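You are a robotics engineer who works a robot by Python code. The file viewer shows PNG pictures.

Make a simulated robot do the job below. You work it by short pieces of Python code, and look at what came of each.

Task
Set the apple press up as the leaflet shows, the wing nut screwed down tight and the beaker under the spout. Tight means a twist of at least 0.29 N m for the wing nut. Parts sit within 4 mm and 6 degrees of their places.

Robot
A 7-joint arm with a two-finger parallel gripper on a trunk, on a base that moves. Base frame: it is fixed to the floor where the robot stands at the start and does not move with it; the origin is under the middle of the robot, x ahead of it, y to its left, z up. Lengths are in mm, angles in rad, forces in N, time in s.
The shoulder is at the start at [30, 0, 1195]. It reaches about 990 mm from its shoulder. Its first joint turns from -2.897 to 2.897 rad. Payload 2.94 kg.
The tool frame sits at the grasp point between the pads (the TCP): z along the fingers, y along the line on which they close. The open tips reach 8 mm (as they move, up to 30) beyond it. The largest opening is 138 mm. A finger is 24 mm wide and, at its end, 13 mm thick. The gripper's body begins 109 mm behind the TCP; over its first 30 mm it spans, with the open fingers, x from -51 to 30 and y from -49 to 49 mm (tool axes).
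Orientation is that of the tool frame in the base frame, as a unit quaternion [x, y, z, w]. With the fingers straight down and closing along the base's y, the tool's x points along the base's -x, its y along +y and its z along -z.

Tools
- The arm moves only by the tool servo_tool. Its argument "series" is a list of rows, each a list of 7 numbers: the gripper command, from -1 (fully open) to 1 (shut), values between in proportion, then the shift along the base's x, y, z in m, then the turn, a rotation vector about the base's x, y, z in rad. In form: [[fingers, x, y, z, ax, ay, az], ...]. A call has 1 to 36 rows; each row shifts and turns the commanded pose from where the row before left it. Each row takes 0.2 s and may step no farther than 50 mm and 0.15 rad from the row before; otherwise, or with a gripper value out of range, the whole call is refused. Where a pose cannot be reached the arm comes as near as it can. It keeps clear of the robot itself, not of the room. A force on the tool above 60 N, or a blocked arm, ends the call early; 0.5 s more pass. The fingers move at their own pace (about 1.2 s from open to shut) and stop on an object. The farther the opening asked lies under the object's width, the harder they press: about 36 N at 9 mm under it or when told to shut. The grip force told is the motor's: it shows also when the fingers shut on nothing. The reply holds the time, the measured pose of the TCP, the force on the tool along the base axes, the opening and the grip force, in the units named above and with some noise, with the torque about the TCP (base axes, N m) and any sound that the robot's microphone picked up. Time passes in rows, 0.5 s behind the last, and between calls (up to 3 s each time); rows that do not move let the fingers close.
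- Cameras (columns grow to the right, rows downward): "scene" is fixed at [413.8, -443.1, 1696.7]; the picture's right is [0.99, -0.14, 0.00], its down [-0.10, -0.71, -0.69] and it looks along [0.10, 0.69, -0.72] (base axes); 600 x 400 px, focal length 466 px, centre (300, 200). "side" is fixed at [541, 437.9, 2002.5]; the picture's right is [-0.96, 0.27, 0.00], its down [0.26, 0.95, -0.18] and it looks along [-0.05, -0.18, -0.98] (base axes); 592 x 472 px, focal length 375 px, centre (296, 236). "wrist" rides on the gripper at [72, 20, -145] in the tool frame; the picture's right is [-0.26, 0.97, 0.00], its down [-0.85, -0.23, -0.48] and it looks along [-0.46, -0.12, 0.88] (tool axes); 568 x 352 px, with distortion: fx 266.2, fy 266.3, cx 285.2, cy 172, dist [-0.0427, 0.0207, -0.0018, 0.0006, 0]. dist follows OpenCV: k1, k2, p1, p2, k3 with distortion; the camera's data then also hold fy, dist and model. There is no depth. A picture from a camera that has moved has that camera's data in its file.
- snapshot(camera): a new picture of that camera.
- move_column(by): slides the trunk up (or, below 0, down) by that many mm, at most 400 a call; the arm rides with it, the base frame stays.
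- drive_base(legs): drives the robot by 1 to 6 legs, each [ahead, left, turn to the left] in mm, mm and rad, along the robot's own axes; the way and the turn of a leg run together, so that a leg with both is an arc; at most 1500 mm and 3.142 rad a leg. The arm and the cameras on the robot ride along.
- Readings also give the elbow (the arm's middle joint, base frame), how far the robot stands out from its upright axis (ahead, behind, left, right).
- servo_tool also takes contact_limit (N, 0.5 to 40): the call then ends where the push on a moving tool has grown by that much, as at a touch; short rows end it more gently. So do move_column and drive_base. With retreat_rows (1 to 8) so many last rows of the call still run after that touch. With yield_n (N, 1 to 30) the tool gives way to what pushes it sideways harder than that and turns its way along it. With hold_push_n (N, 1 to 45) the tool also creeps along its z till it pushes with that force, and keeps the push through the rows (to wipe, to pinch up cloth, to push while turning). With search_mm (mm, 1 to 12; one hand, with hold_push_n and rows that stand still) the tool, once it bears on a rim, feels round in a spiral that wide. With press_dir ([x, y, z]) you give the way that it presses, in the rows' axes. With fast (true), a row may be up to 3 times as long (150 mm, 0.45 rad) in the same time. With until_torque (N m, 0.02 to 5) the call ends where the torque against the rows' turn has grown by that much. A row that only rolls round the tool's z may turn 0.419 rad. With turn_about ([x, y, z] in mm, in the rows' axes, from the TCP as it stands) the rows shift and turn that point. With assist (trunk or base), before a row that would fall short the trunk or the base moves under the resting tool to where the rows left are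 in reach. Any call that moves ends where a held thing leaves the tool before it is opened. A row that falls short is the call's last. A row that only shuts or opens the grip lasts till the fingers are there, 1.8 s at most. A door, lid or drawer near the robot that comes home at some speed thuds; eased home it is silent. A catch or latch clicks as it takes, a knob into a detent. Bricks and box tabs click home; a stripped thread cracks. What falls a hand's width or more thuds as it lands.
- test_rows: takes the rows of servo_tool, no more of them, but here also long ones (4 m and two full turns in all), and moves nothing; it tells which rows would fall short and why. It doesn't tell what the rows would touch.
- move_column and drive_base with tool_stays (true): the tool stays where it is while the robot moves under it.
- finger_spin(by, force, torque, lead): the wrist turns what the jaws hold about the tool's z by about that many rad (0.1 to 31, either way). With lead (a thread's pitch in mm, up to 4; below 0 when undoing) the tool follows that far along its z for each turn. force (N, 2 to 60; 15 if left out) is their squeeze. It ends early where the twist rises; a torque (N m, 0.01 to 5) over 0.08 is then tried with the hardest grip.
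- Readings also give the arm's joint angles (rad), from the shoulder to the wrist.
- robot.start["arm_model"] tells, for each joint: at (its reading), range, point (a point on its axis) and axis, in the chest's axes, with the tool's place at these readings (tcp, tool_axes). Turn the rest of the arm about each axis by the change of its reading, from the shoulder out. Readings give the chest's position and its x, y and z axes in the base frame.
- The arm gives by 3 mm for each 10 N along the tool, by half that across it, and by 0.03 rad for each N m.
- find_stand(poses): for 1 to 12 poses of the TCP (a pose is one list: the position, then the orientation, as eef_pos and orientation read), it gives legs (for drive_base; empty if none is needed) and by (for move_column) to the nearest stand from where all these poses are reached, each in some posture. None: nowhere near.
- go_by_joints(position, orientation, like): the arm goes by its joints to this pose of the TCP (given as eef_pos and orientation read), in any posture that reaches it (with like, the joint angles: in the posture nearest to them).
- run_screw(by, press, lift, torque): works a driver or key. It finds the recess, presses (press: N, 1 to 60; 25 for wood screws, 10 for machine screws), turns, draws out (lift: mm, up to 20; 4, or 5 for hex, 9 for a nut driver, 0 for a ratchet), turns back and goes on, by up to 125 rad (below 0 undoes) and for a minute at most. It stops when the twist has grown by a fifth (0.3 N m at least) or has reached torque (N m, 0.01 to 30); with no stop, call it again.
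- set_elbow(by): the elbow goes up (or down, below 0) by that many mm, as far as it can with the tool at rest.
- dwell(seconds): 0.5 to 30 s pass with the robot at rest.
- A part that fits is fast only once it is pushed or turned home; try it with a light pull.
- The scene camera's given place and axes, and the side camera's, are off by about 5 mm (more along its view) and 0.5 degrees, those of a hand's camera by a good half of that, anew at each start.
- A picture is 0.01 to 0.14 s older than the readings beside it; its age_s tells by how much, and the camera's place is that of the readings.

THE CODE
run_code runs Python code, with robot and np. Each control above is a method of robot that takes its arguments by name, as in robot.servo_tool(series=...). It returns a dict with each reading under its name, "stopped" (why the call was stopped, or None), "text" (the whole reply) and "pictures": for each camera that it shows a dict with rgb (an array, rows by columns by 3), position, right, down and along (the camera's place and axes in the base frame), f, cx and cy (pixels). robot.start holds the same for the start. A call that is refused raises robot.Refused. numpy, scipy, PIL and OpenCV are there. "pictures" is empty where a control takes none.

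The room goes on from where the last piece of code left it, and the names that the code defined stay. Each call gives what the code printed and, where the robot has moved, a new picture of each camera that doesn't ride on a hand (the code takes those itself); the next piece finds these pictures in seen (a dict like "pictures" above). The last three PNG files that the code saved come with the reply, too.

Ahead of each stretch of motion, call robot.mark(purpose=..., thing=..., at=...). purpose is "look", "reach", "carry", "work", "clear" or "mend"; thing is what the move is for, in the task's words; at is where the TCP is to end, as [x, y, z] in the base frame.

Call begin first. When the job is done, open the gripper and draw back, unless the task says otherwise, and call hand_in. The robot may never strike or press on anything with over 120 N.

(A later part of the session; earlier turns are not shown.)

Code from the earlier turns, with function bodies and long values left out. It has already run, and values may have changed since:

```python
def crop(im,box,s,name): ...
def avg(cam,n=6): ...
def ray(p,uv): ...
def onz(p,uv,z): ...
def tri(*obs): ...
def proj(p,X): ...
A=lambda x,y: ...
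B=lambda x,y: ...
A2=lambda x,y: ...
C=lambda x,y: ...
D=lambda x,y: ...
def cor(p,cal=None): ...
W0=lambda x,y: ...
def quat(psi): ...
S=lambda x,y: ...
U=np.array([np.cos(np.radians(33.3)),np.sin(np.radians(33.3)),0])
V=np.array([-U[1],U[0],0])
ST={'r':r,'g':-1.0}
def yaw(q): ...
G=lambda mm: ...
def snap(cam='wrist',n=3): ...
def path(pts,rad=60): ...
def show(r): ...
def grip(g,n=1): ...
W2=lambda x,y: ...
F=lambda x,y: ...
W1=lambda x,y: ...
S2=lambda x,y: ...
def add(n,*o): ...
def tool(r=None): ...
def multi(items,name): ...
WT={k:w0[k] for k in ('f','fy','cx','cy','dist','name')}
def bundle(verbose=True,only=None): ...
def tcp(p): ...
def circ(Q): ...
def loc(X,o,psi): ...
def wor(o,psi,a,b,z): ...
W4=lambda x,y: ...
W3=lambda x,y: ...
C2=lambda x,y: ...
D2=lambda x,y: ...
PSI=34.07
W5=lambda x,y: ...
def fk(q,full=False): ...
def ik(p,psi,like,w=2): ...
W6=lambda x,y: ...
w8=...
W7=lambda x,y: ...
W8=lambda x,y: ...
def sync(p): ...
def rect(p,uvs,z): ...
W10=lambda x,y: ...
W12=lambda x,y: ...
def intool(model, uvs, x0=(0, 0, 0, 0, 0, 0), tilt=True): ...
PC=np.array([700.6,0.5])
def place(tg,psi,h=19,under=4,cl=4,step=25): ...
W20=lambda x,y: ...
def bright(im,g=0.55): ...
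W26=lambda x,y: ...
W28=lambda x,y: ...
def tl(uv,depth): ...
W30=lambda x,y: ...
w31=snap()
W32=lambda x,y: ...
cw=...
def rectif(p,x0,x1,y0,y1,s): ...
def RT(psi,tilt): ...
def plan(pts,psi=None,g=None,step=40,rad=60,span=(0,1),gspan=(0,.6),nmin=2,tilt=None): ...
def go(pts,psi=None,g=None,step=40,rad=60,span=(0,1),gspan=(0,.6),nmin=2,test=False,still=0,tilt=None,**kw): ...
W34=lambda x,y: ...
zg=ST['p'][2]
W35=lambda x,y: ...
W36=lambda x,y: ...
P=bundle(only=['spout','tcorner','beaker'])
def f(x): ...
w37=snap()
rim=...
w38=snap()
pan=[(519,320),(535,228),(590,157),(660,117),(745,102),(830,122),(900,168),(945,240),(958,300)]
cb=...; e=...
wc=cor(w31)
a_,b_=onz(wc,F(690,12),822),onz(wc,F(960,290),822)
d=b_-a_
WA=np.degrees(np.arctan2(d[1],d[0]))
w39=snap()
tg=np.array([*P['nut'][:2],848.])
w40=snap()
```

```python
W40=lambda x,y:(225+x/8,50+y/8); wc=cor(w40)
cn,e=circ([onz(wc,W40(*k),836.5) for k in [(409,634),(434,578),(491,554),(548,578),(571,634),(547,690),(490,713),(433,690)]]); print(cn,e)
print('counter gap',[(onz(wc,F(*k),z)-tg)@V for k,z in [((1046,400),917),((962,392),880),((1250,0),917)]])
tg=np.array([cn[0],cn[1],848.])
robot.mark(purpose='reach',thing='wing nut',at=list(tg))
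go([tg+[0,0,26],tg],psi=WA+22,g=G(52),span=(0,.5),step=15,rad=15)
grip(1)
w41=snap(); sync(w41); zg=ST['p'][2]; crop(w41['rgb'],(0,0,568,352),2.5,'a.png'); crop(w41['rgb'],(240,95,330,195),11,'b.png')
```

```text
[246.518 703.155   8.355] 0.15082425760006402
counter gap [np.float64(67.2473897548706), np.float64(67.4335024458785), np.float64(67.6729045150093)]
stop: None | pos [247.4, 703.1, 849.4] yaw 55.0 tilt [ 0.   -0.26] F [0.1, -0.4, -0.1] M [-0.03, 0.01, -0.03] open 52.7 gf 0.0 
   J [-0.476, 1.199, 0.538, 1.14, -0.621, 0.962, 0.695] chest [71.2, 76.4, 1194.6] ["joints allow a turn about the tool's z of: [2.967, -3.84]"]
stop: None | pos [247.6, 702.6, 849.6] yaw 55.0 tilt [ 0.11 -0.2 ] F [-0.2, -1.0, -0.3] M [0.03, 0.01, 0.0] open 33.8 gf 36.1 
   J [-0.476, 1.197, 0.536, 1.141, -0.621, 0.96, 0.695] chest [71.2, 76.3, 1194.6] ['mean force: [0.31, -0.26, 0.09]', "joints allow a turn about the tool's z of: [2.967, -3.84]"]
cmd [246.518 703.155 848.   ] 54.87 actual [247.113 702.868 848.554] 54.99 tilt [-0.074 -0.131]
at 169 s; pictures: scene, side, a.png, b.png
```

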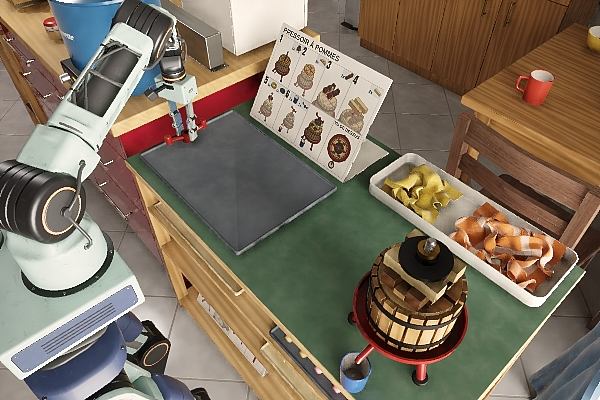

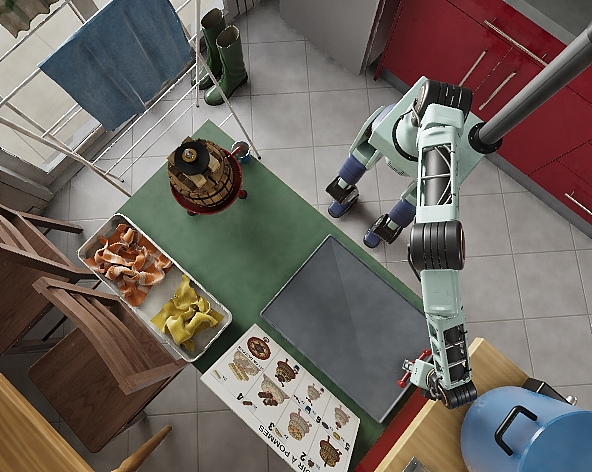

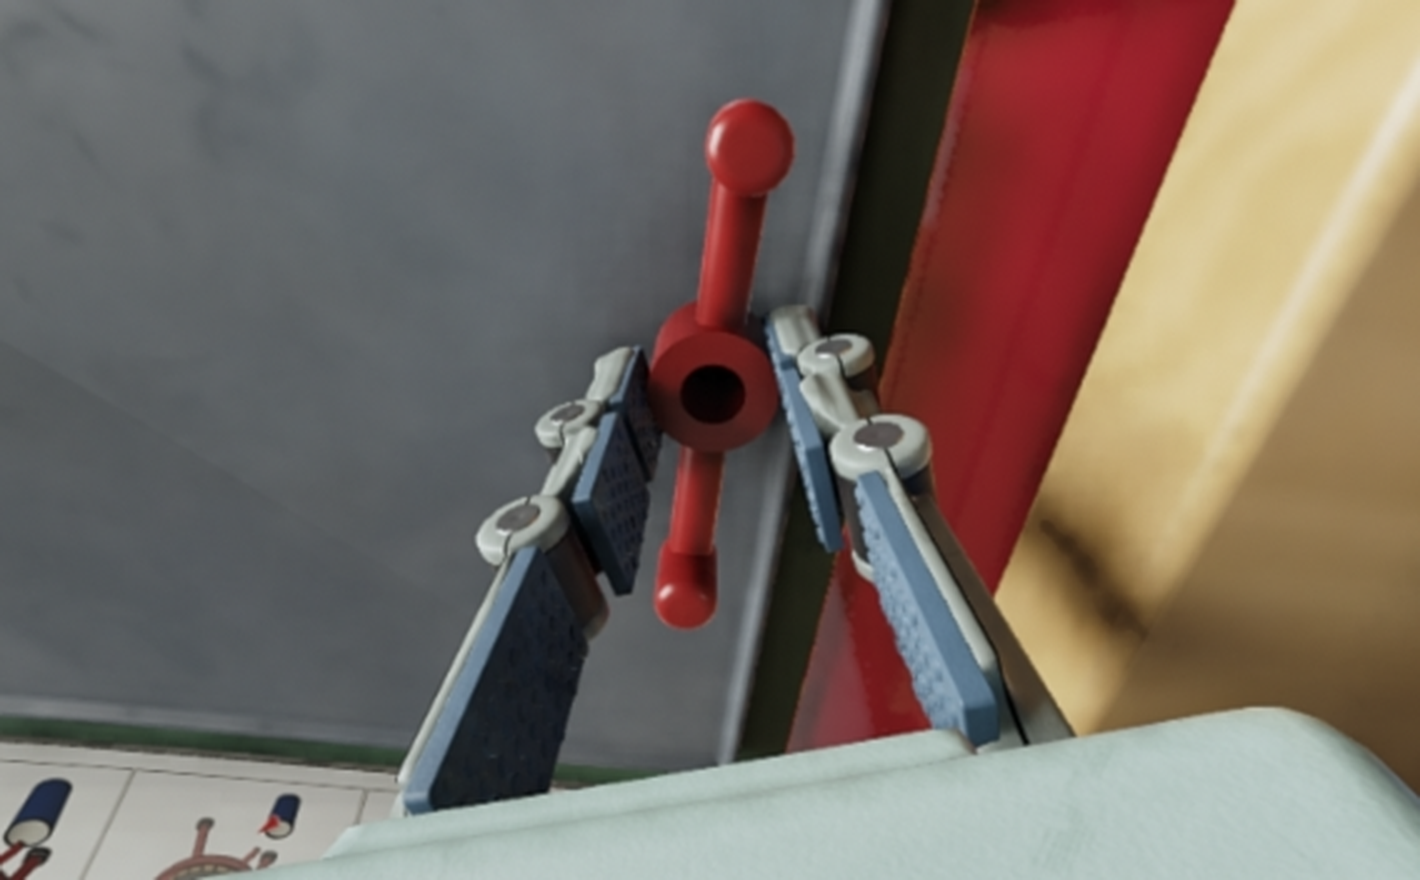

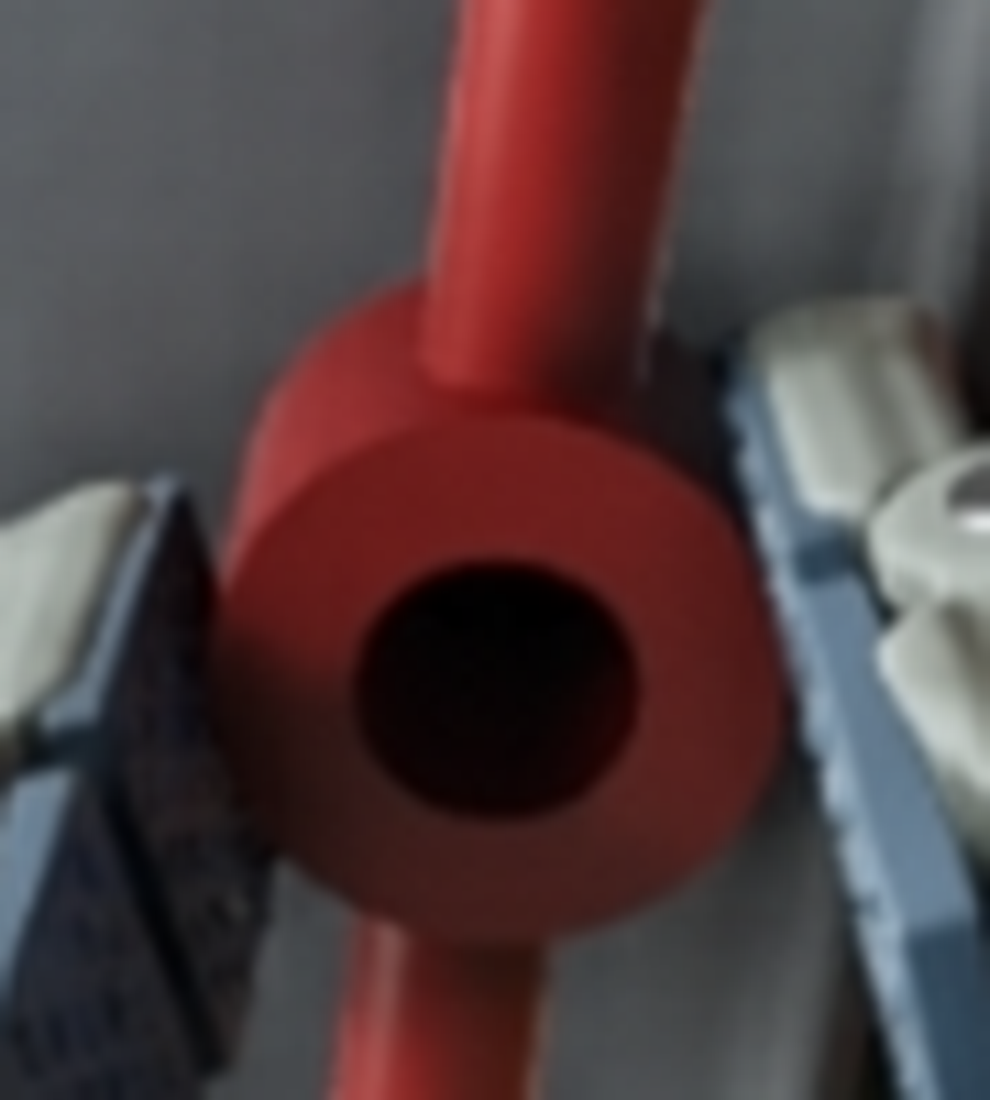

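```python
W41=lambda x,y:(240+x/11,95+y/11)
hole=[(353,690),(396,597),(498,558),(600,597),(643,690),(600,784),(497,823),(395,784)]
for d in (zg-837.5,zg-836.5,zg-835.5): print(d,circ([tl(W41(*k),d) for k in hole]),circ([tl(W41(*k),d) for k in [(300,490),(400,430),(500,413),(610,432),(710,500),(788,690),(715,865),(620,925),(500,947),(380,922),(290,870)]]))
print('bottom',[np.hypot(*tl(W41(*k),zg-806.3)[:2]) for k in [(262,415),(300,355),(355,308),(415,280)]])
robot.mark(purpose='carry',thing='wing nut',at=list(wor(PC,PSI,0,0,1142)))
go([ST['p']+[0,0,130]-12*V,wor(PC,PSI,0,200,1172),wor(PC,PSI,-0.3,0,1167)],psi=152,rad=[80,90],span=(.25,.9))
w42=snap(); sync(w42); crop(w42['rgb'],(0,0,568,352),2.5,'a.png'); crop(bright(w42['rgb'],.75),(240,95,330,195),11,'b.png')
```

```text
11.05361060610312 (array([-0.759,  0.286,  8.394]), np.float64(0.051325200987292874)) (array([-0.735,  0.337, 16.917]), np.float64(0.23279351524597658))
12.05361060610312 (array([-0.303,  0.162,  8.449]), np.float64(0.05166056205183445)) (array([-0.279,  0.214, 17.027]), np.float64(0.23431455672124102))
13.05361060610312 (array([0.153, 0.037, 8.503]), np.float64(0.05199592015926058)) (array([ 0.177,  0.09 , 17.138]), np.float64(0.23583565366553572))
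bottom [np.float64(16.88573592438079), np.float64(16.73216943459942), np.float64(16.60524745461003), np.float64(16.535551276744314)]
stop: None | pos [698.8, 0.7, 1166.1] yaw 151.9 tilt [-0.11  0.03] F [0.6, -0.5, -2.8] M [0.0, 0.02, 0.0] open 33.8 gf 35.3 
   J [1.169, 0.871, 0.995, 1.0, -0.696, 1.569, -2.459] chest [71.5, 76.3, 1194.4] ["joints allow a turn about the tool's z of: [5.934, -0.698]"]
cmd [ 700.351    0.332 1167.   ] 152 actual [ 699.238    0.257 1166.58 ] 151.86 tilt [-0.074 -0.012]
at 175 s; pictures: scene, side, a.png, b.png
```

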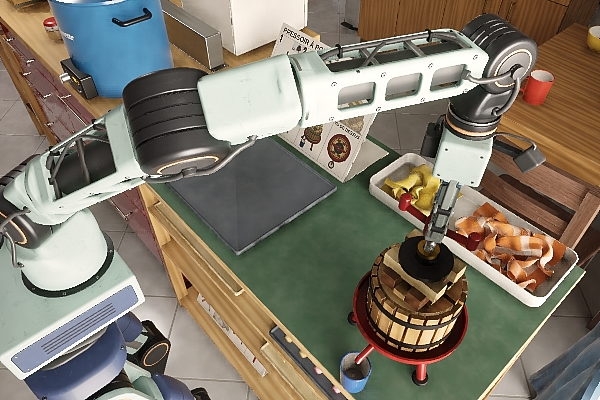

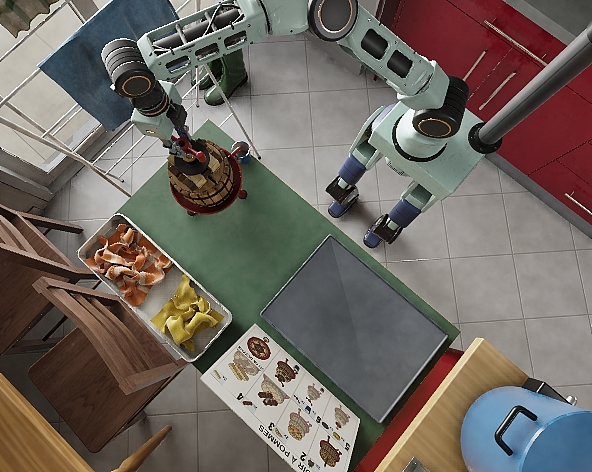

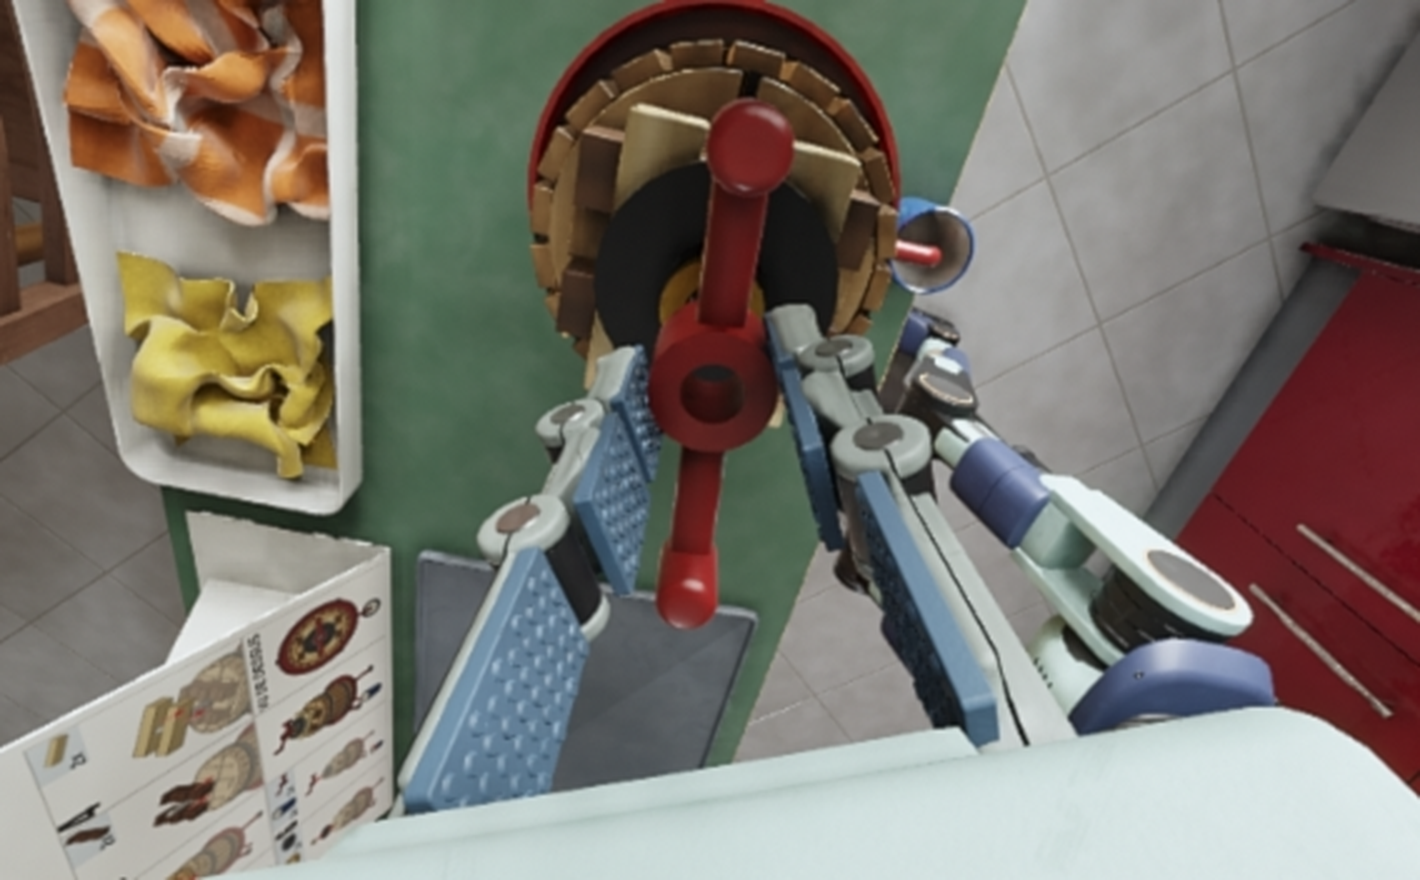

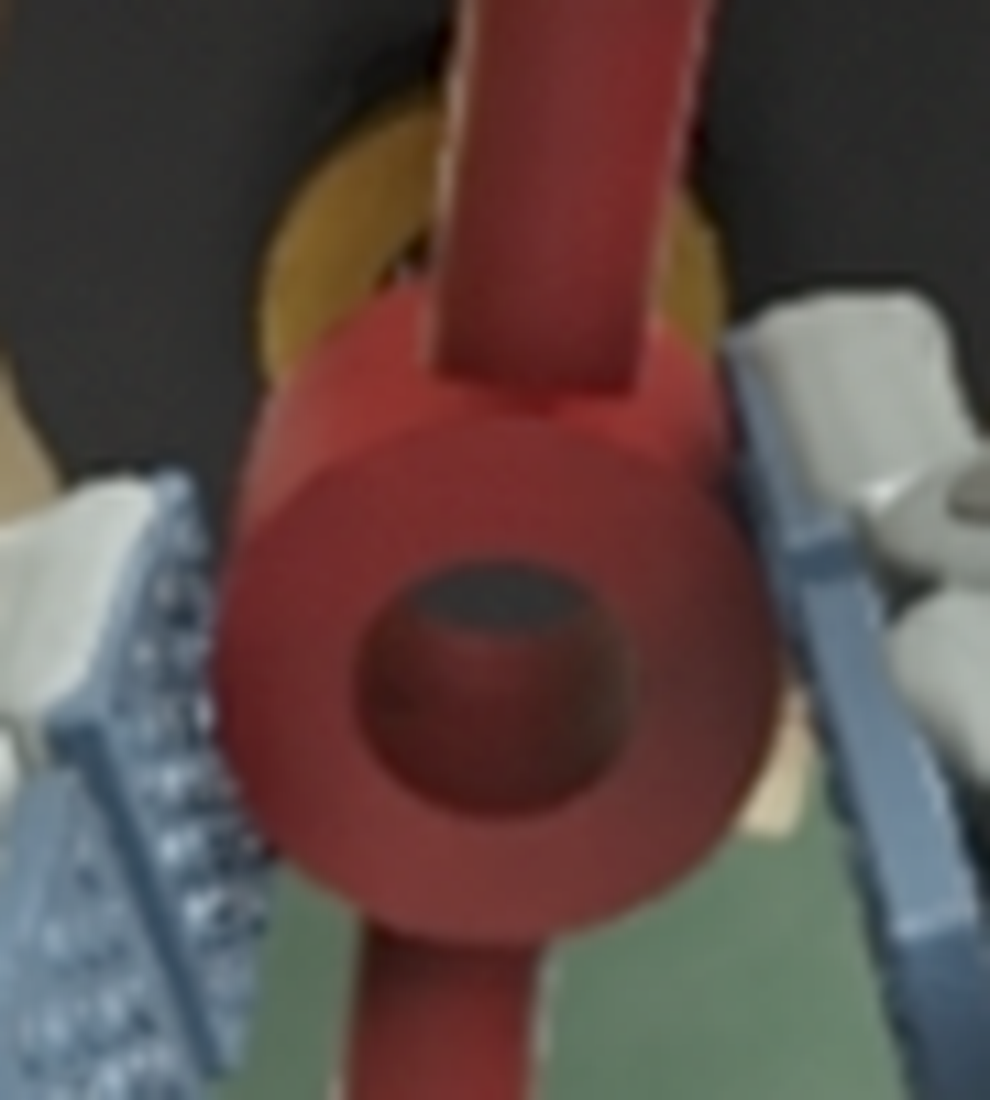

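```python
rod33=tl((200+583/7,60+742/7),1108.24-1107.7)[:2]-cw[:2]; print('rod rel. washer (u,v)',rod33)
c,e=circ([tl(W41(*k),ST['p'][2]-1084.8) for k in [(268,385),(256,315),(275,230),(335,145),(430,92),(690,185),(718,240),(729,310)]]); print(c,e)
wpos=wor(ST['p'],ST['psi'],c[0],c[1],0); rod=wor(wpos,PSI,*rod33,0); print('rod by washer',rod)
RC=(rod[:2]+np.array([700.3,0.2]))/2
robot.mark(purpose='carry',thing='wing nut',at=[*RC,1142])
go([[*RC,1155]],psi=176,step=5)
q=snap(n=1); sync(q)
go([[*RC,1152],[*RC,1132]],step=2,rad=1,contact_limit=5)
w43=snap(); sync(w43); print('nut bottom',ST['p'][2]-zg+806.3); crop(bright(w43['rgb'],.75),(200,30,380,260),5,'a.png')
```

```text
rod rel. washer (u,v) [-0.975 -0.933]
[-0.011 -0.417 18.738] 0.1347537689765339
rod by washer [699.159  -0.7     0.   ]
stop: None | pos [700.2, -0.3, 1154.8] yaw 175.9 tilt [-0.12 -0.11] F [0.5, -0.9, -2.4] M [-0.02, 0.01, 0.02] open 33.8 gf 35.7 
   J [1.197, 0.915, 1.075, 1.019, -0.773, 1.573, -2.843] chest [71.5, 76.3, 1195.0] ["joints allow a turn about the tool's z of: [6.283, -0.175]"]
cmd [ 699.729   -0.25  1155.   ] 176 actual [ 700.866    0.107 1154.73 ] 175.84 tilt [-0.071 -0.062]
stop: stopped in row 12: the force on the tool changed by as much as was asked; the commanded pose now lies on the row's line, as far along as the tool got | pos [699.7, 0.1, 1140.7] yaw 176.2 tilt [ 0.11 -0.12] F [3.2, 0.3, -1.4] M [-0.01, -0.04, 0.03] open 33.8 gf 35.5 
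   J [1.218, 0.915, 1.072, 1.073, -0.773, 1.525, -2.831] chest [71.8, 76.2, 1195.0] ["joints allow a turn about the tool's z of: [6.283, -0.175]", "stopped in row 12: the force on the tool changed by as much as was asked; the commanded pose now lies on the row's line, as far along as the tool got"]
cmd [ 699.7    0.1 1140.7] 176.22 actual [ 699.723   -0.159 1140.283] 176.13 tilt [ 0.247 -0.084]
nut bottom 1098.0294556559418
at 179 s; pictures: scene, side, a.png
```

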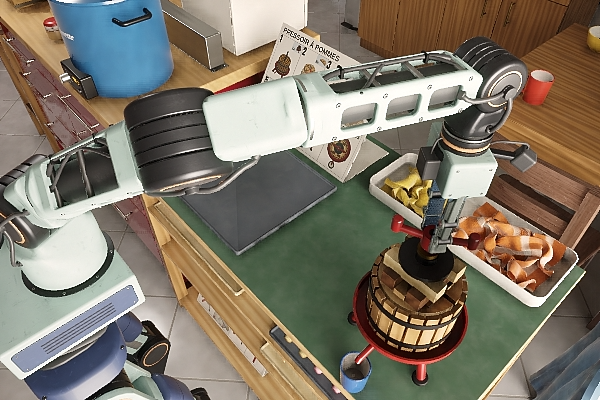

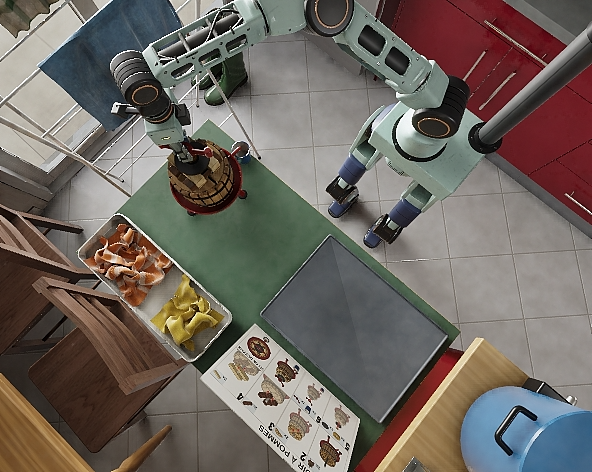

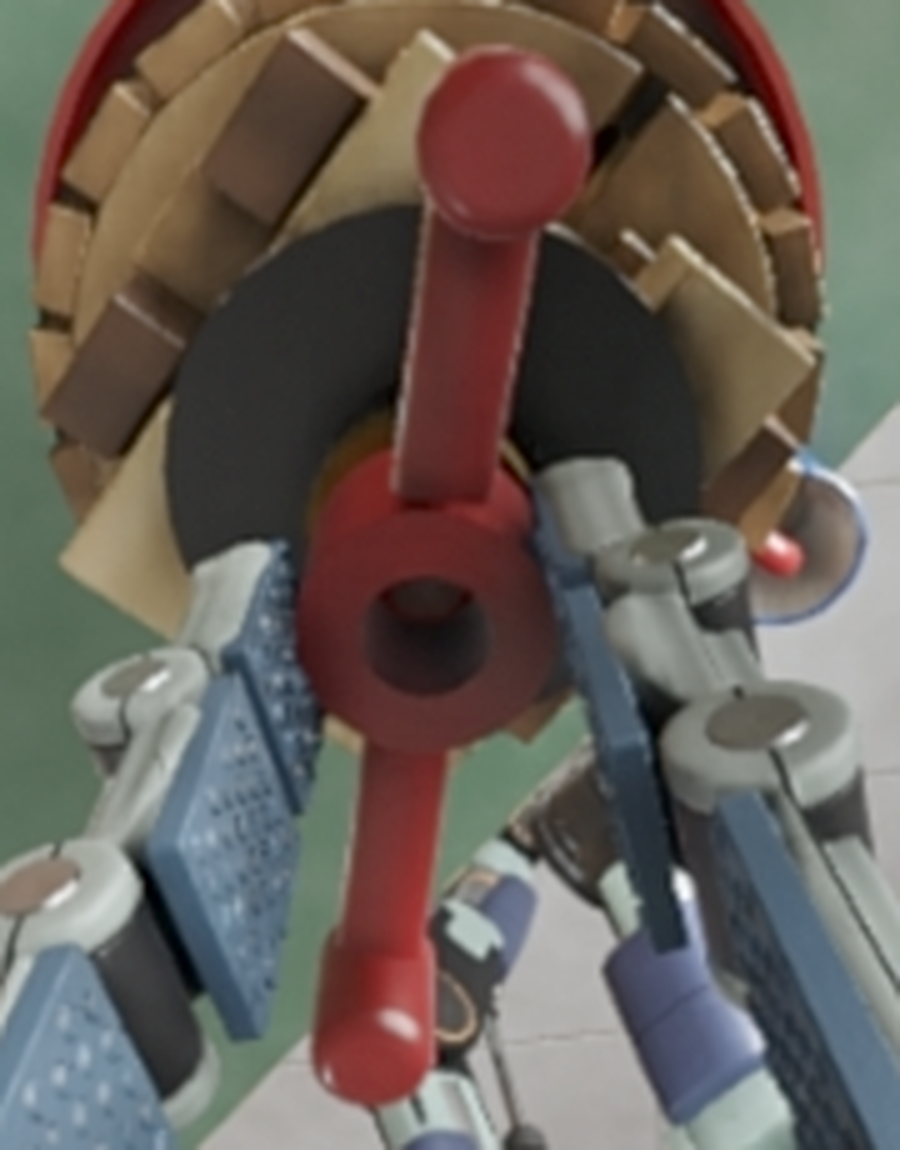

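```python
def prof(total,mx=0.36,ramp=2.0):
    n=2
    while True:
        k=np.arange(n)+.5; w=np.minimum(1,np.minimum(k,n-k)/ramp); w=w/w.sum()*total
        if np.abs(w).max()<=mx: return w
        n+=1
def turn(total,mx=0.33,pre=None,**kw):
    rows=([[1,*pre,0,0,0]] if pre is not None else [])+[[1,0,0,0,0,0,-float(a)] for a in prof(total,mx)]
    t=robot.test_rows(series=rows)['text']
    if 'every row is in reach' not in t: raise RuntimeError(t)
    j0=ST['r']['joint angles'][6]; z0=ST['p'][2]; p0=ST['psi']
    r=robot.servo_tool(series=rows,**kw); ST['r']=r; show(r)
    ST['psi']-=np.degrees(r['joint angles'][6]-j0)
    w=snap(); sync(w); print('turned deg',p0-ST['psi'],'dz',ST['p'][2]-z0); return w
robot.mark(purpose='work',thing='wing nut (screw it down)',at=[700.2,0,1136])
w44=turn(5.72,pre=[0.0005,0,0],hold_push_n=4,until_torque=0.2)
crop(bright(w44['rgb'],.75),(200,30,380,260),5,'a.png')
```

```text
stop: None | pos [700.4, 0.0, 1135.3] yaw -151.8 tilt [0.11 0.03] F [2.9, 0.0, 1.2] M [-0.08, -0.18, 0.07] open 33.3 gf 35.5 
   J [0.639, 0.71, -0.171, 1.075, 0.115, 1.363, 2.435] chest [71.5, 76.3, 1195.1] ["joints allow a turn about the tool's z of: [0.698, -5.934]"]
cmd [ 699.723   -0.159 1140.283] -125.59 actual [ 700.332   -0.214 1135.47 ] -151.82 tilt [0.096 0.118]
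turned deg 327.9518324226425 dz -4.8134392068468514
at 183 s; pictures: scene, side, a.png
```

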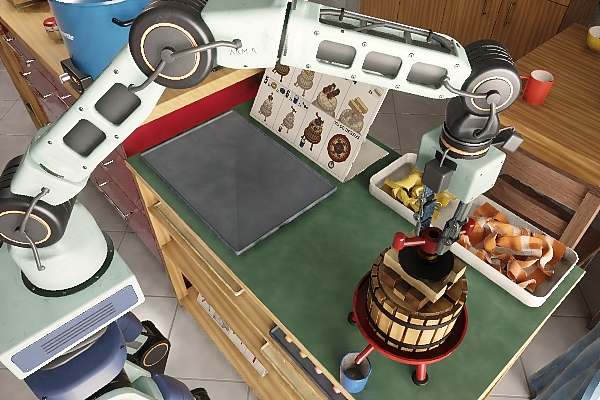

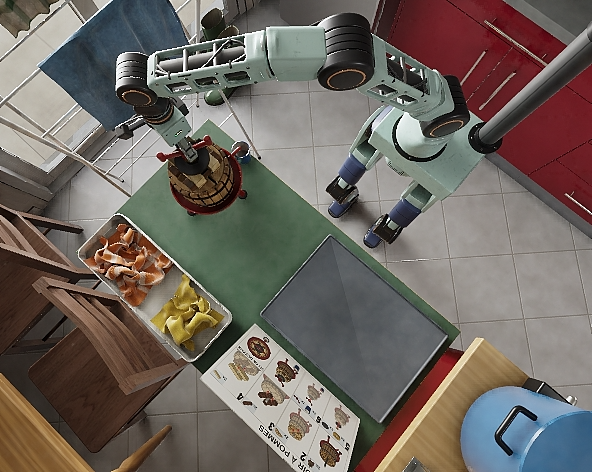

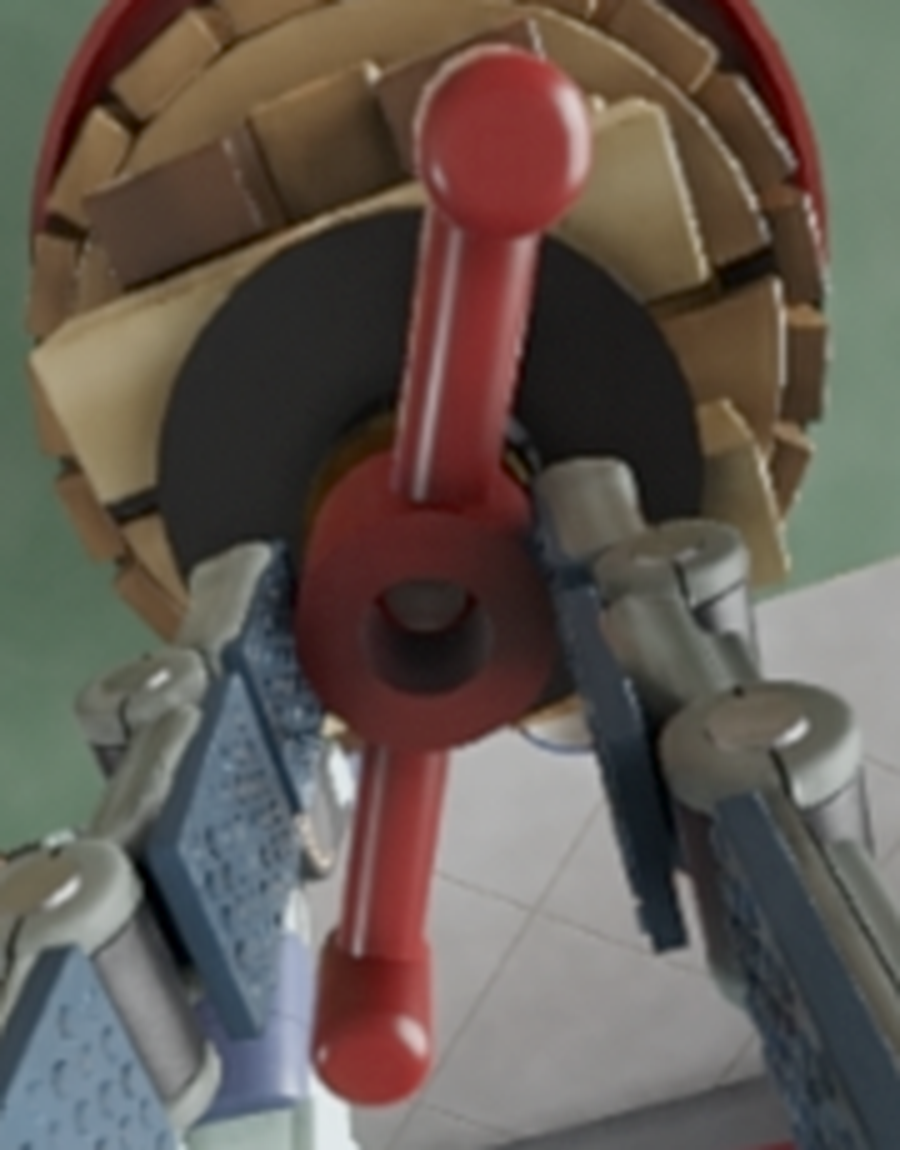

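```python
w45=turn(0.48,mx=0.25,hold_push_n=4,until_torque=0.2)
def back(psi,lift=22):
    ST['grip_at']=ST['p'].copy()
    g=G(50); tot=np.radians(psi-ST['psi'])
    rows=[[g,0,0,0,0,0,0],[g,0,0,lift*.0004,0,0,0],[g,0,0,lift*.0004,0,0,0],[g,0,0,lift*.0002,0,0,0.05]]+[[g,0,0,0,0,0,float(a)] for a in prof(tot-.05,0.4)]
    t=robot.test_rows(series=rows)['text']
    if 'every row is in reach' not in t: raise RuntimeError(t)
    r=robot.servo_tool(series=rows); ST['r']=r; ST['g']=g; ST['psi']=psi; show(r)
    w=snap(); sync(w); return w
robot.mark(purpose='reach',thing='wing nut (new grip for the next turn)',at=list(ST['p']))
w46=back(154)
crop(bright(w46['rgb'],.75),(200,20,380,260),5,'a.png')
```

```text
stop: None | pos [700.3, 0.1, 1135.0] yaw -179.4 tilt [ 0.12 -0.11] F [4.0, 0.5, -0.1] M [-0.08, -0.07, 0.03] open 33.3 gf 35.4 
   J [0.583, 0.716, -0.276, 1.082, 0.185, 1.363, 2.878] chest [71.7, 76.3, 1195.0] ["joints allow a turn about the tool's z of: [0.175, -6.283]"]
cmd [ 700.332   -0.214 1135.47 ] -177.21 actual [ 700.132    0.412 1134.668] -179.41 tilt [0.303 0.019]
turned deg 27.583474582216013 dz -0.8020407905846696
stop: None | pos [699.5, -0.3, 1156.5] yaw 154.3 tilt [-0.2   0.16] F [0.1, -0.1, -0.2] M [-0.02, 0.0, 0.02] open 50.5 gf 0.0 
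   J [1.119, 0.82, 0.822, 1.028, -0.565, 1.499, -2.555] chest [71.5, 75.7, 1195.8] ["joints allow a turn about the tool's z of: [5.934, -0.524]"]
cmd [ 700.132    0.412 1134.668] 154 actual [ 699.457    0.01  1156.29 ] 154.29 tilt [ 0.012 -0.002]
at 189 s; pictures: scene, side, a.png
```

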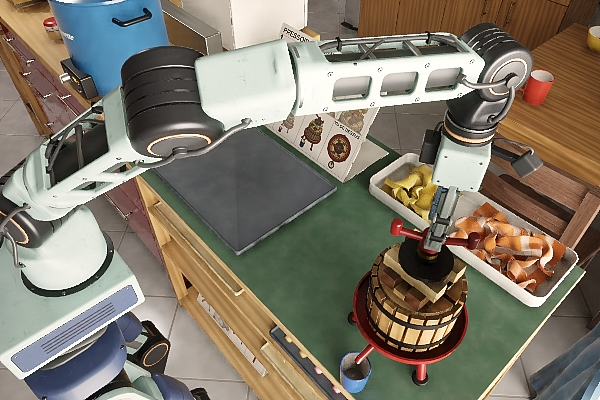

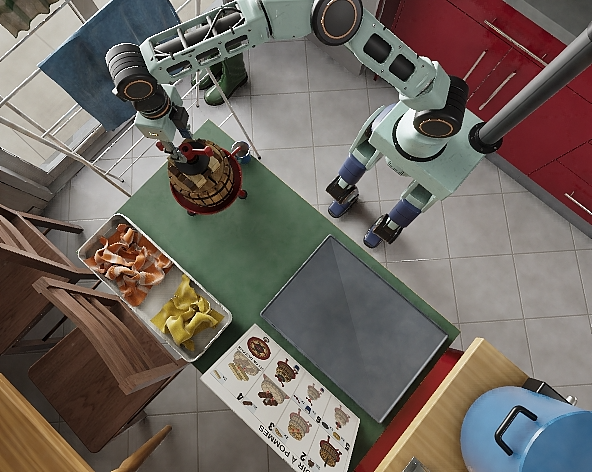

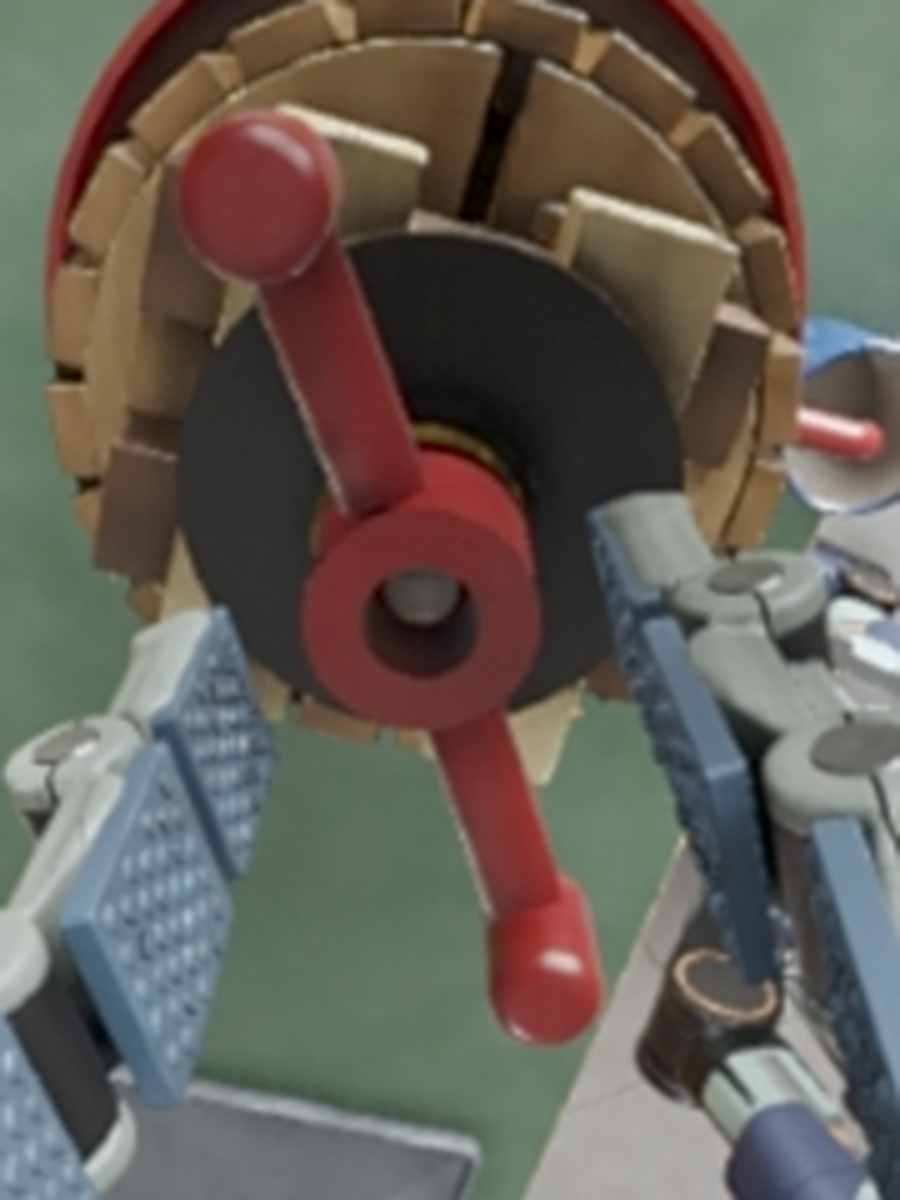

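```python
N5=lambda x,y:(200+x/5,20+y/5)
zt=ST['grip_at'][2]-zg+836.5
c=tl(N5(420,623),ST['p'][2]-zt); npos=wor(ST['p'],ST['psi'],c[0],c[1],0); print(c,npos)
k1,k2=tl(N5(258,200),ST['p'][2]-zt-7),tl(N5(548,995),ST['p'][2]-zt-7); d=k2-k1; wa=ST['psi']+np.degrees(np.arctan2(d[1],d[0])); print('wings',wa,k1,k2)
RC=np.array([700.7,0.2])
go([[*RC,ST['grip_at'][2]]],psi=min(177,wa+20),span=(0,.6),step=9)
grip(1); q=snap(); sync(q)
robot.mark(purpose='work',thing='wing nut (screw it down)',at=[*RC,1130])
Fm=np.array(ST['r']['mean force']); print(Fm)
if np.hypot(*Fm[:2])<12:
    w47=turn(np.radians(ST['psi']+179),pre=[Fm[0]*.00015,Fm[1]*.00015,0],hold_push_n=3,until_torque=0.2)
    crop(bright(w47['rgb'],.75),(200,20,380,260),5,'a.png')
```

```text
[ -0.874  -0.654 -33.676] [700.528   0.22    0.   ]
wings 157.77017293540993 [-60.458  -4.311 -26.676] [ 63.131   3.197 -26.676]
stop: None | pos [700.1, -0.4, 1135.4] yaw 177.0 tilt [-0.11  0.  ] F [-0.4, -0.1, 0.0] M [0.03, 0.02, -0.03] open 50.5 gf 0.1 
   J [1.148, 0.853, 0.874, 1.066, -0.62, 1.466, -2.916] chest [71.5, 75.8, 1195.8] ["joints allow a turn about the tool's z of: [6.283, -0.175]"]
stop: None | pos [700.1, -0.6, 1135.3] yaw 177.0 tilt [-0.11  0.  ] F [0.8, -1.0, -0.3] M [-0.02, -0.03, 0.0] open 33.8 gf 35.9 
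   J [1.147, 0.853, 0.874, 1.066, -0.621, 1.466, -2.916] chest [71.5, 75.8, 1195.8] ['mean force: [0.29, -0.2, 0.03]', "joints allow a turn about the tool's z of: [6.283, -0.175]"]
cmd [ 700.7      0.2   1134.668] 177 actual [ 700.137   -0.481 1134.445] 176.91 tilt [-0.091 -0.044]
[ 0.29 -0.2   0.03]
stop: None | pos [701.0, 0.7, 1130.1] yaw -179.0 tilt [-0.23  0.11] F [-2.9, 0.8, 3.5] M [-0.08, 0.08, 0.0] open 33.8 gf 36.1 
   J [0.501, 0.756, -0.442, 1.068, 0.304, 1.384, 2.808] chest [71.0, 75.8, 1195.8] ["joints allow a turn about the tool's z of: [0.349, -6.283]"]
cmd [ 700.137   -0.481 1134.445] -151.05 actual [ 701.375    0.625 1130.153] -178.99 tilt [-0.286  0.1  ]
turned deg 355.90169548141074 dz -4.292578369337207
at 196 s; pictures: scene, side, a.png
```

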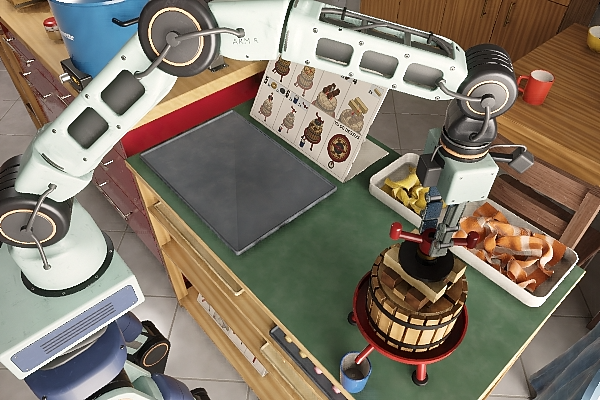

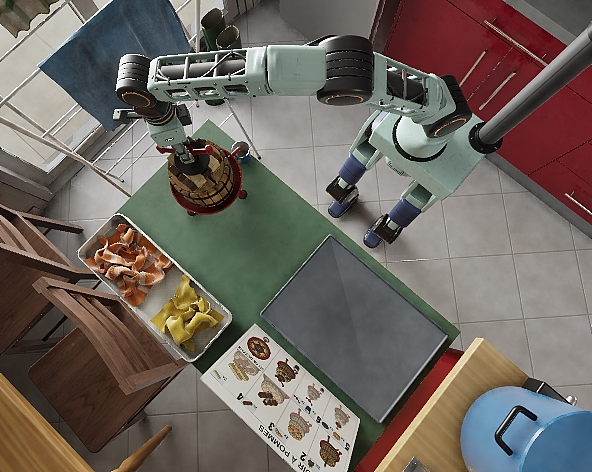

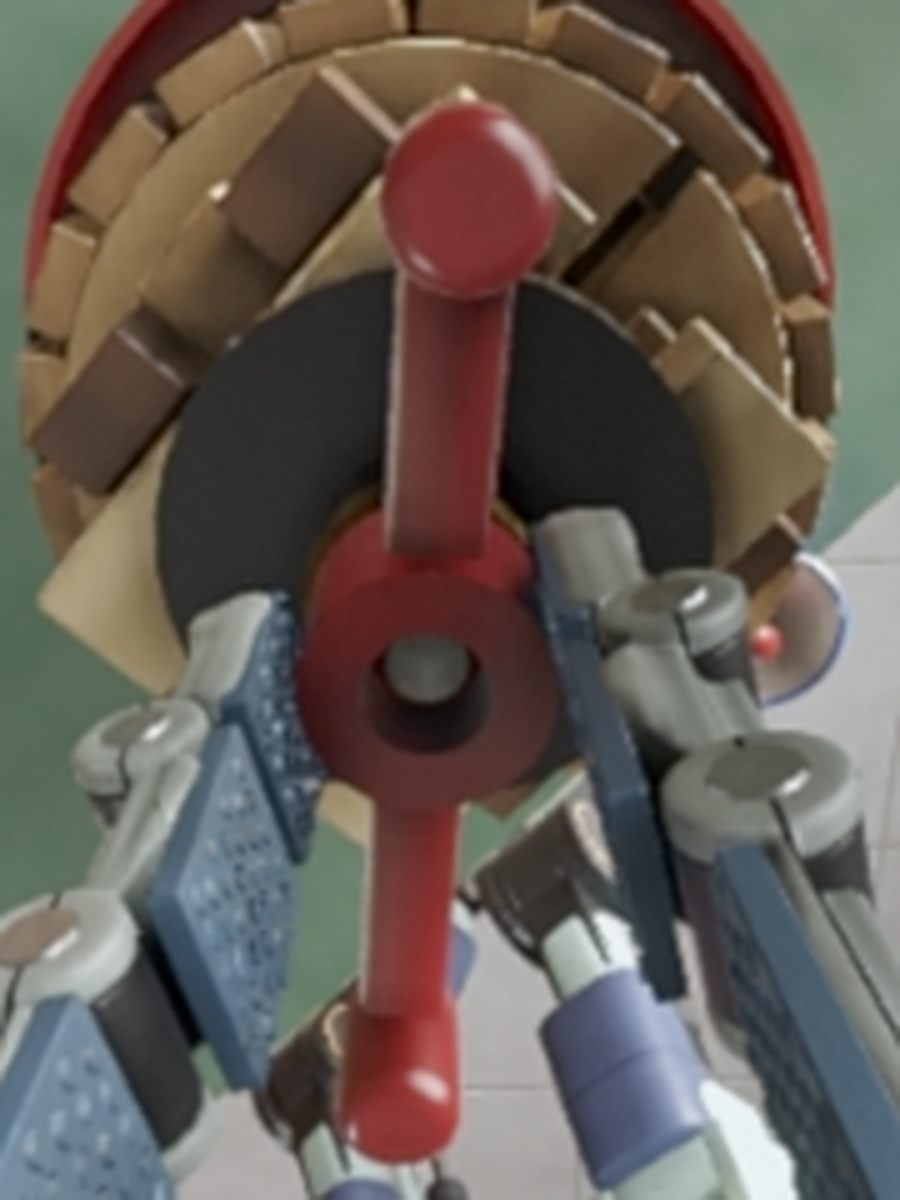

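```python
robot.mark(purpose='reach',thing='wing nut (new grip for the next turn)',at=list(ST['p']))
w48=back(177)
zt=ST['grip_at'][2]-zg+837
crop(bright(w48['rgb'],.75),(200,20,380,260),5,'b.png')
def wings(w,depth):
    im=w['rgb'].astype(float); red=((im[...,0]>1.7*im[...,1])&(im[...,0]>1.6*im[...,2])&(im[...,2]>.7*im[...,1])&(im[...,0]>45)).astype(np.float32)
    wt=cor(WT); an=np.arange(-90,90,1.); sc_=[]
    for a in np.radians(an):
        rr=np.r_[-np.arange(25,66,2.),np.arange(25,66,2.)]
        uv=proj(wt,np.stack([-rr*np.cos(a),rr*np.sin(a),rr*0+depth],1)).astype(int); sc_.append(red[uv[:,1],uv[:,0]].mean())
    sc_=np.array(sc_); m=sc_>.8*sc_.max(); return an[m].mean(),sc_.max()
wa,q_=wings(w48,ST['p'][2]-zt+10); print('wing offset',wa,q_)
if abs(wa)<25 and q_>.6:
    RC=np.array([700.6,0.0])
    go([[*RC,ST['grip_at'][2]]],step=9)
    grip(G(30.5)); q=snap(); sync(q)
```

```text
stop: None | pos [700.6, 1.2, 1152.8] yaw 177.1 tilt [-0.23 -0.11] F [-0.1, -0.1, 0.5] M [-0.02, 0.01, 0.0] open 49.0 gf 0.1 
   J [1.073, 0.798, 0.714, 1.028, -0.492, 1.471, -2.988] chest [72.7, 75.8, 1198.2] ["joints allow a turn about the tool's z of: [6.283, 0.0]"]
cmd [ 701.375    0.625 1130.153] 177 actual [ 700.849    1.004 1151.734] 177.09 tilt [-0.199 -0.175]
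wing offset -14.5 1.0
stop: None | pos [699.9, -0.0, 1130.5] yaw 176.9 tilt [-0.24 -0.22] F [-0.9, -0.2, -1.2] M [0.0, 0.04, -0.01] open 49.0 gf 0.1 
   J [1.082, 0.808, 0.705, 1.077, -0.496, 1.417, -2.974] chest [72.7, 75.8, 1198.2] ["joints allow a turn about the tool's z of: [6.283, -0.175]"]
stop: None | pos [700.2, -1.0, 1128.8] yaw 176.9 tilt [-0.23 -0.11] F [1.1, 2.0, -0.3] M [0.0, -0.02, 0.03] open 33.9 gf 11.5 
   J [1.082, 0.808, 0.707, 1.079, -0.496, 1.415, -2.974] chest [72.7, 76.0, 1198.2] ['mean force: [0.13, 0.71, -0.01]', "joints allow a turn about the tool's z of: [6.283, -0.175]"]
cmd [ 700.6      0.    1130.153] 177.09 actual [ 699.904   -0.574 1129.185] 176.84 tilt [-0.164 -0.097]
at 203 s; pictures: scene, side, b.png
```

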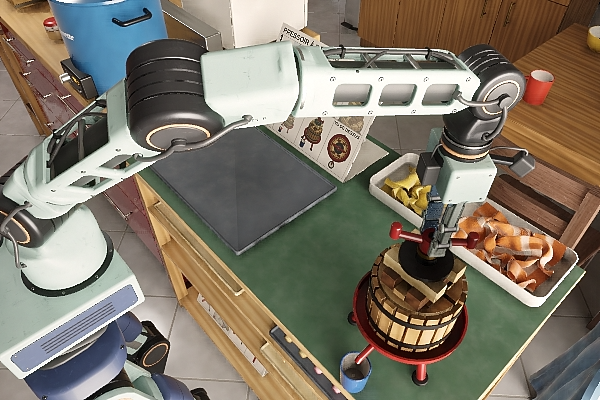

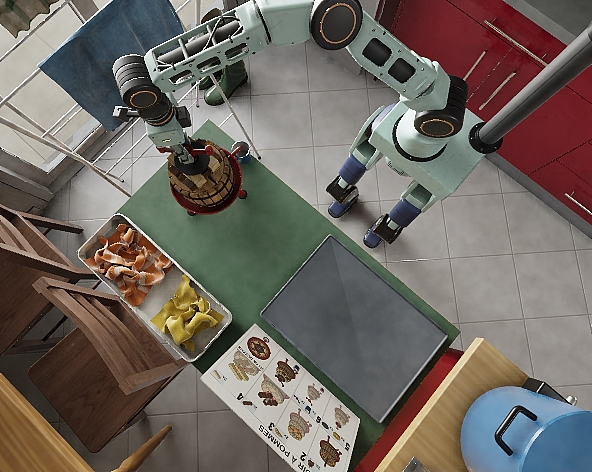

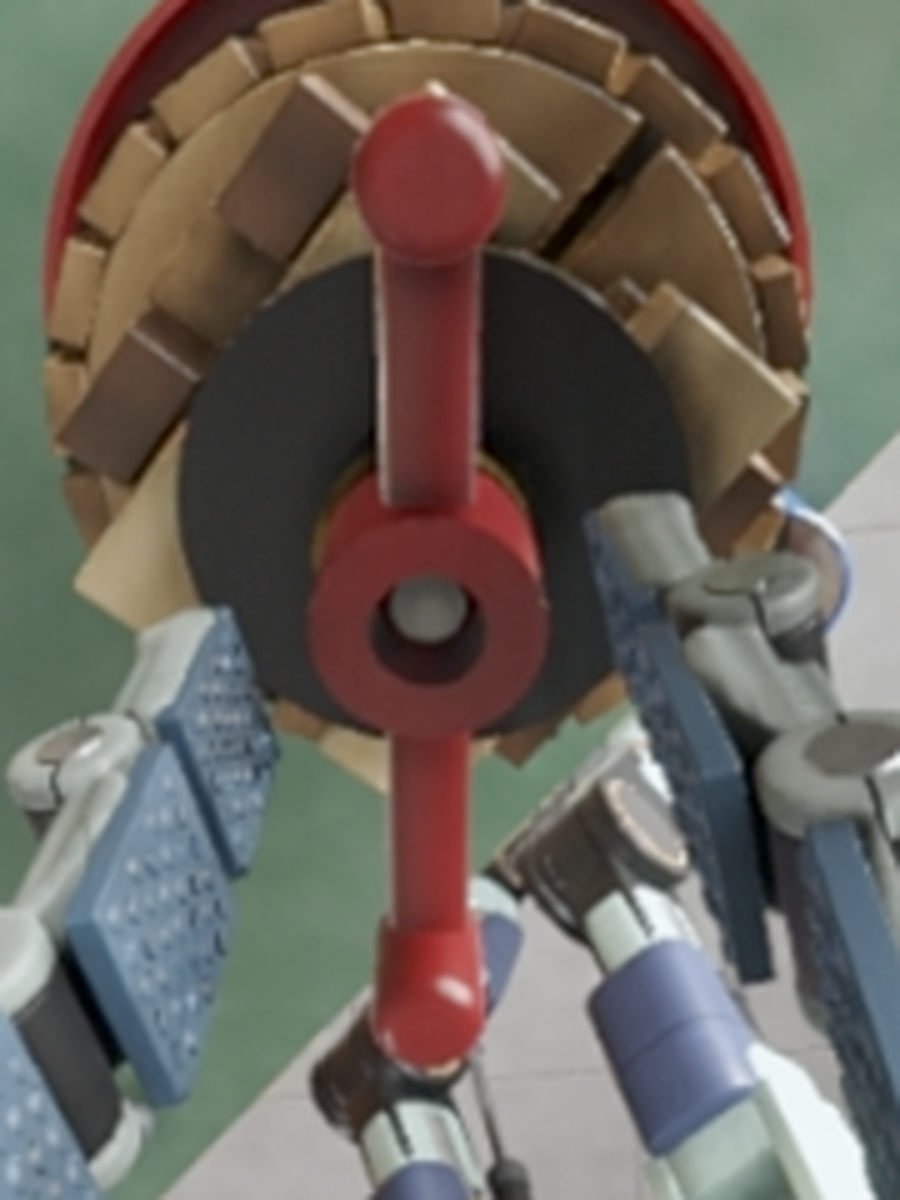

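```python
def turn(total,mx=0.33,g=None,still=0,**kw):
    g=ST['g'] if g is None else g
    rows=[[g,0,0,0,0,0,-float(a)] for a in prof(total,mx)]+[[g,0,0,0,0,0,0]]*still
    t=robot.test_rows(series=rows)['text']
    if 'every row is in reach' not in t: raise RuntimeError(t)
    j0=ST['r']['joint angles'][6]; z0=ST['p'][2]; p0=ST['psi']
    r=robot.servo_tool(series=rows,**kw); ST['r']=r; ST['g']=g; show(r)
    ST['psi']-=np.degrees(r['joint angles'][6]-j0)
    w=snap(); sync(w); print('turned deg',p0-ST['psi'],'dz',ST['p'][2]-z0,'wing offset',wings(w,21)); return w
print(wings(q,21))
robot.mark(purpose='work',thing='wing nut (screw it down)',at=[*RC,1126])
w49=turn(6.2,mx=0.2,hold_push_n=2,until_torque=0.15)
crop(bright(w49['rgb'],.75),(200,20,380,260),5,'a.png')
```

```text
(np.float64(-14.0), np.float32(1.0))
stop: None | pos [700.2, -0.2, 1123.7] yaw -178.5 tilt [-0.    0.34] F [-3.2, 2.3, 2.5] M [0.05, 0.08, 0.06] open 32.7 gf 6.9 
   J [0.435, 0.778, -0.572, 1.093, 0.403, 1.377, 2.742] chest [72.3, 76.1, 1198.2] ["joints allow a turn about the tool's z of: [0.349, -6.283]"]
cmd [ 699.904   -0.574 1129.185] -150.67 actual [ 700.152   -0.168 1123.743] -178.51 tilt [-0.044  0.396]
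turned deg 355.34613465707895 dz -5.442022693415083 wing offset (np.float64(1.3333333333333333), np.float32(1.0))
at 210 s; pictures: scene, side, a.png
```

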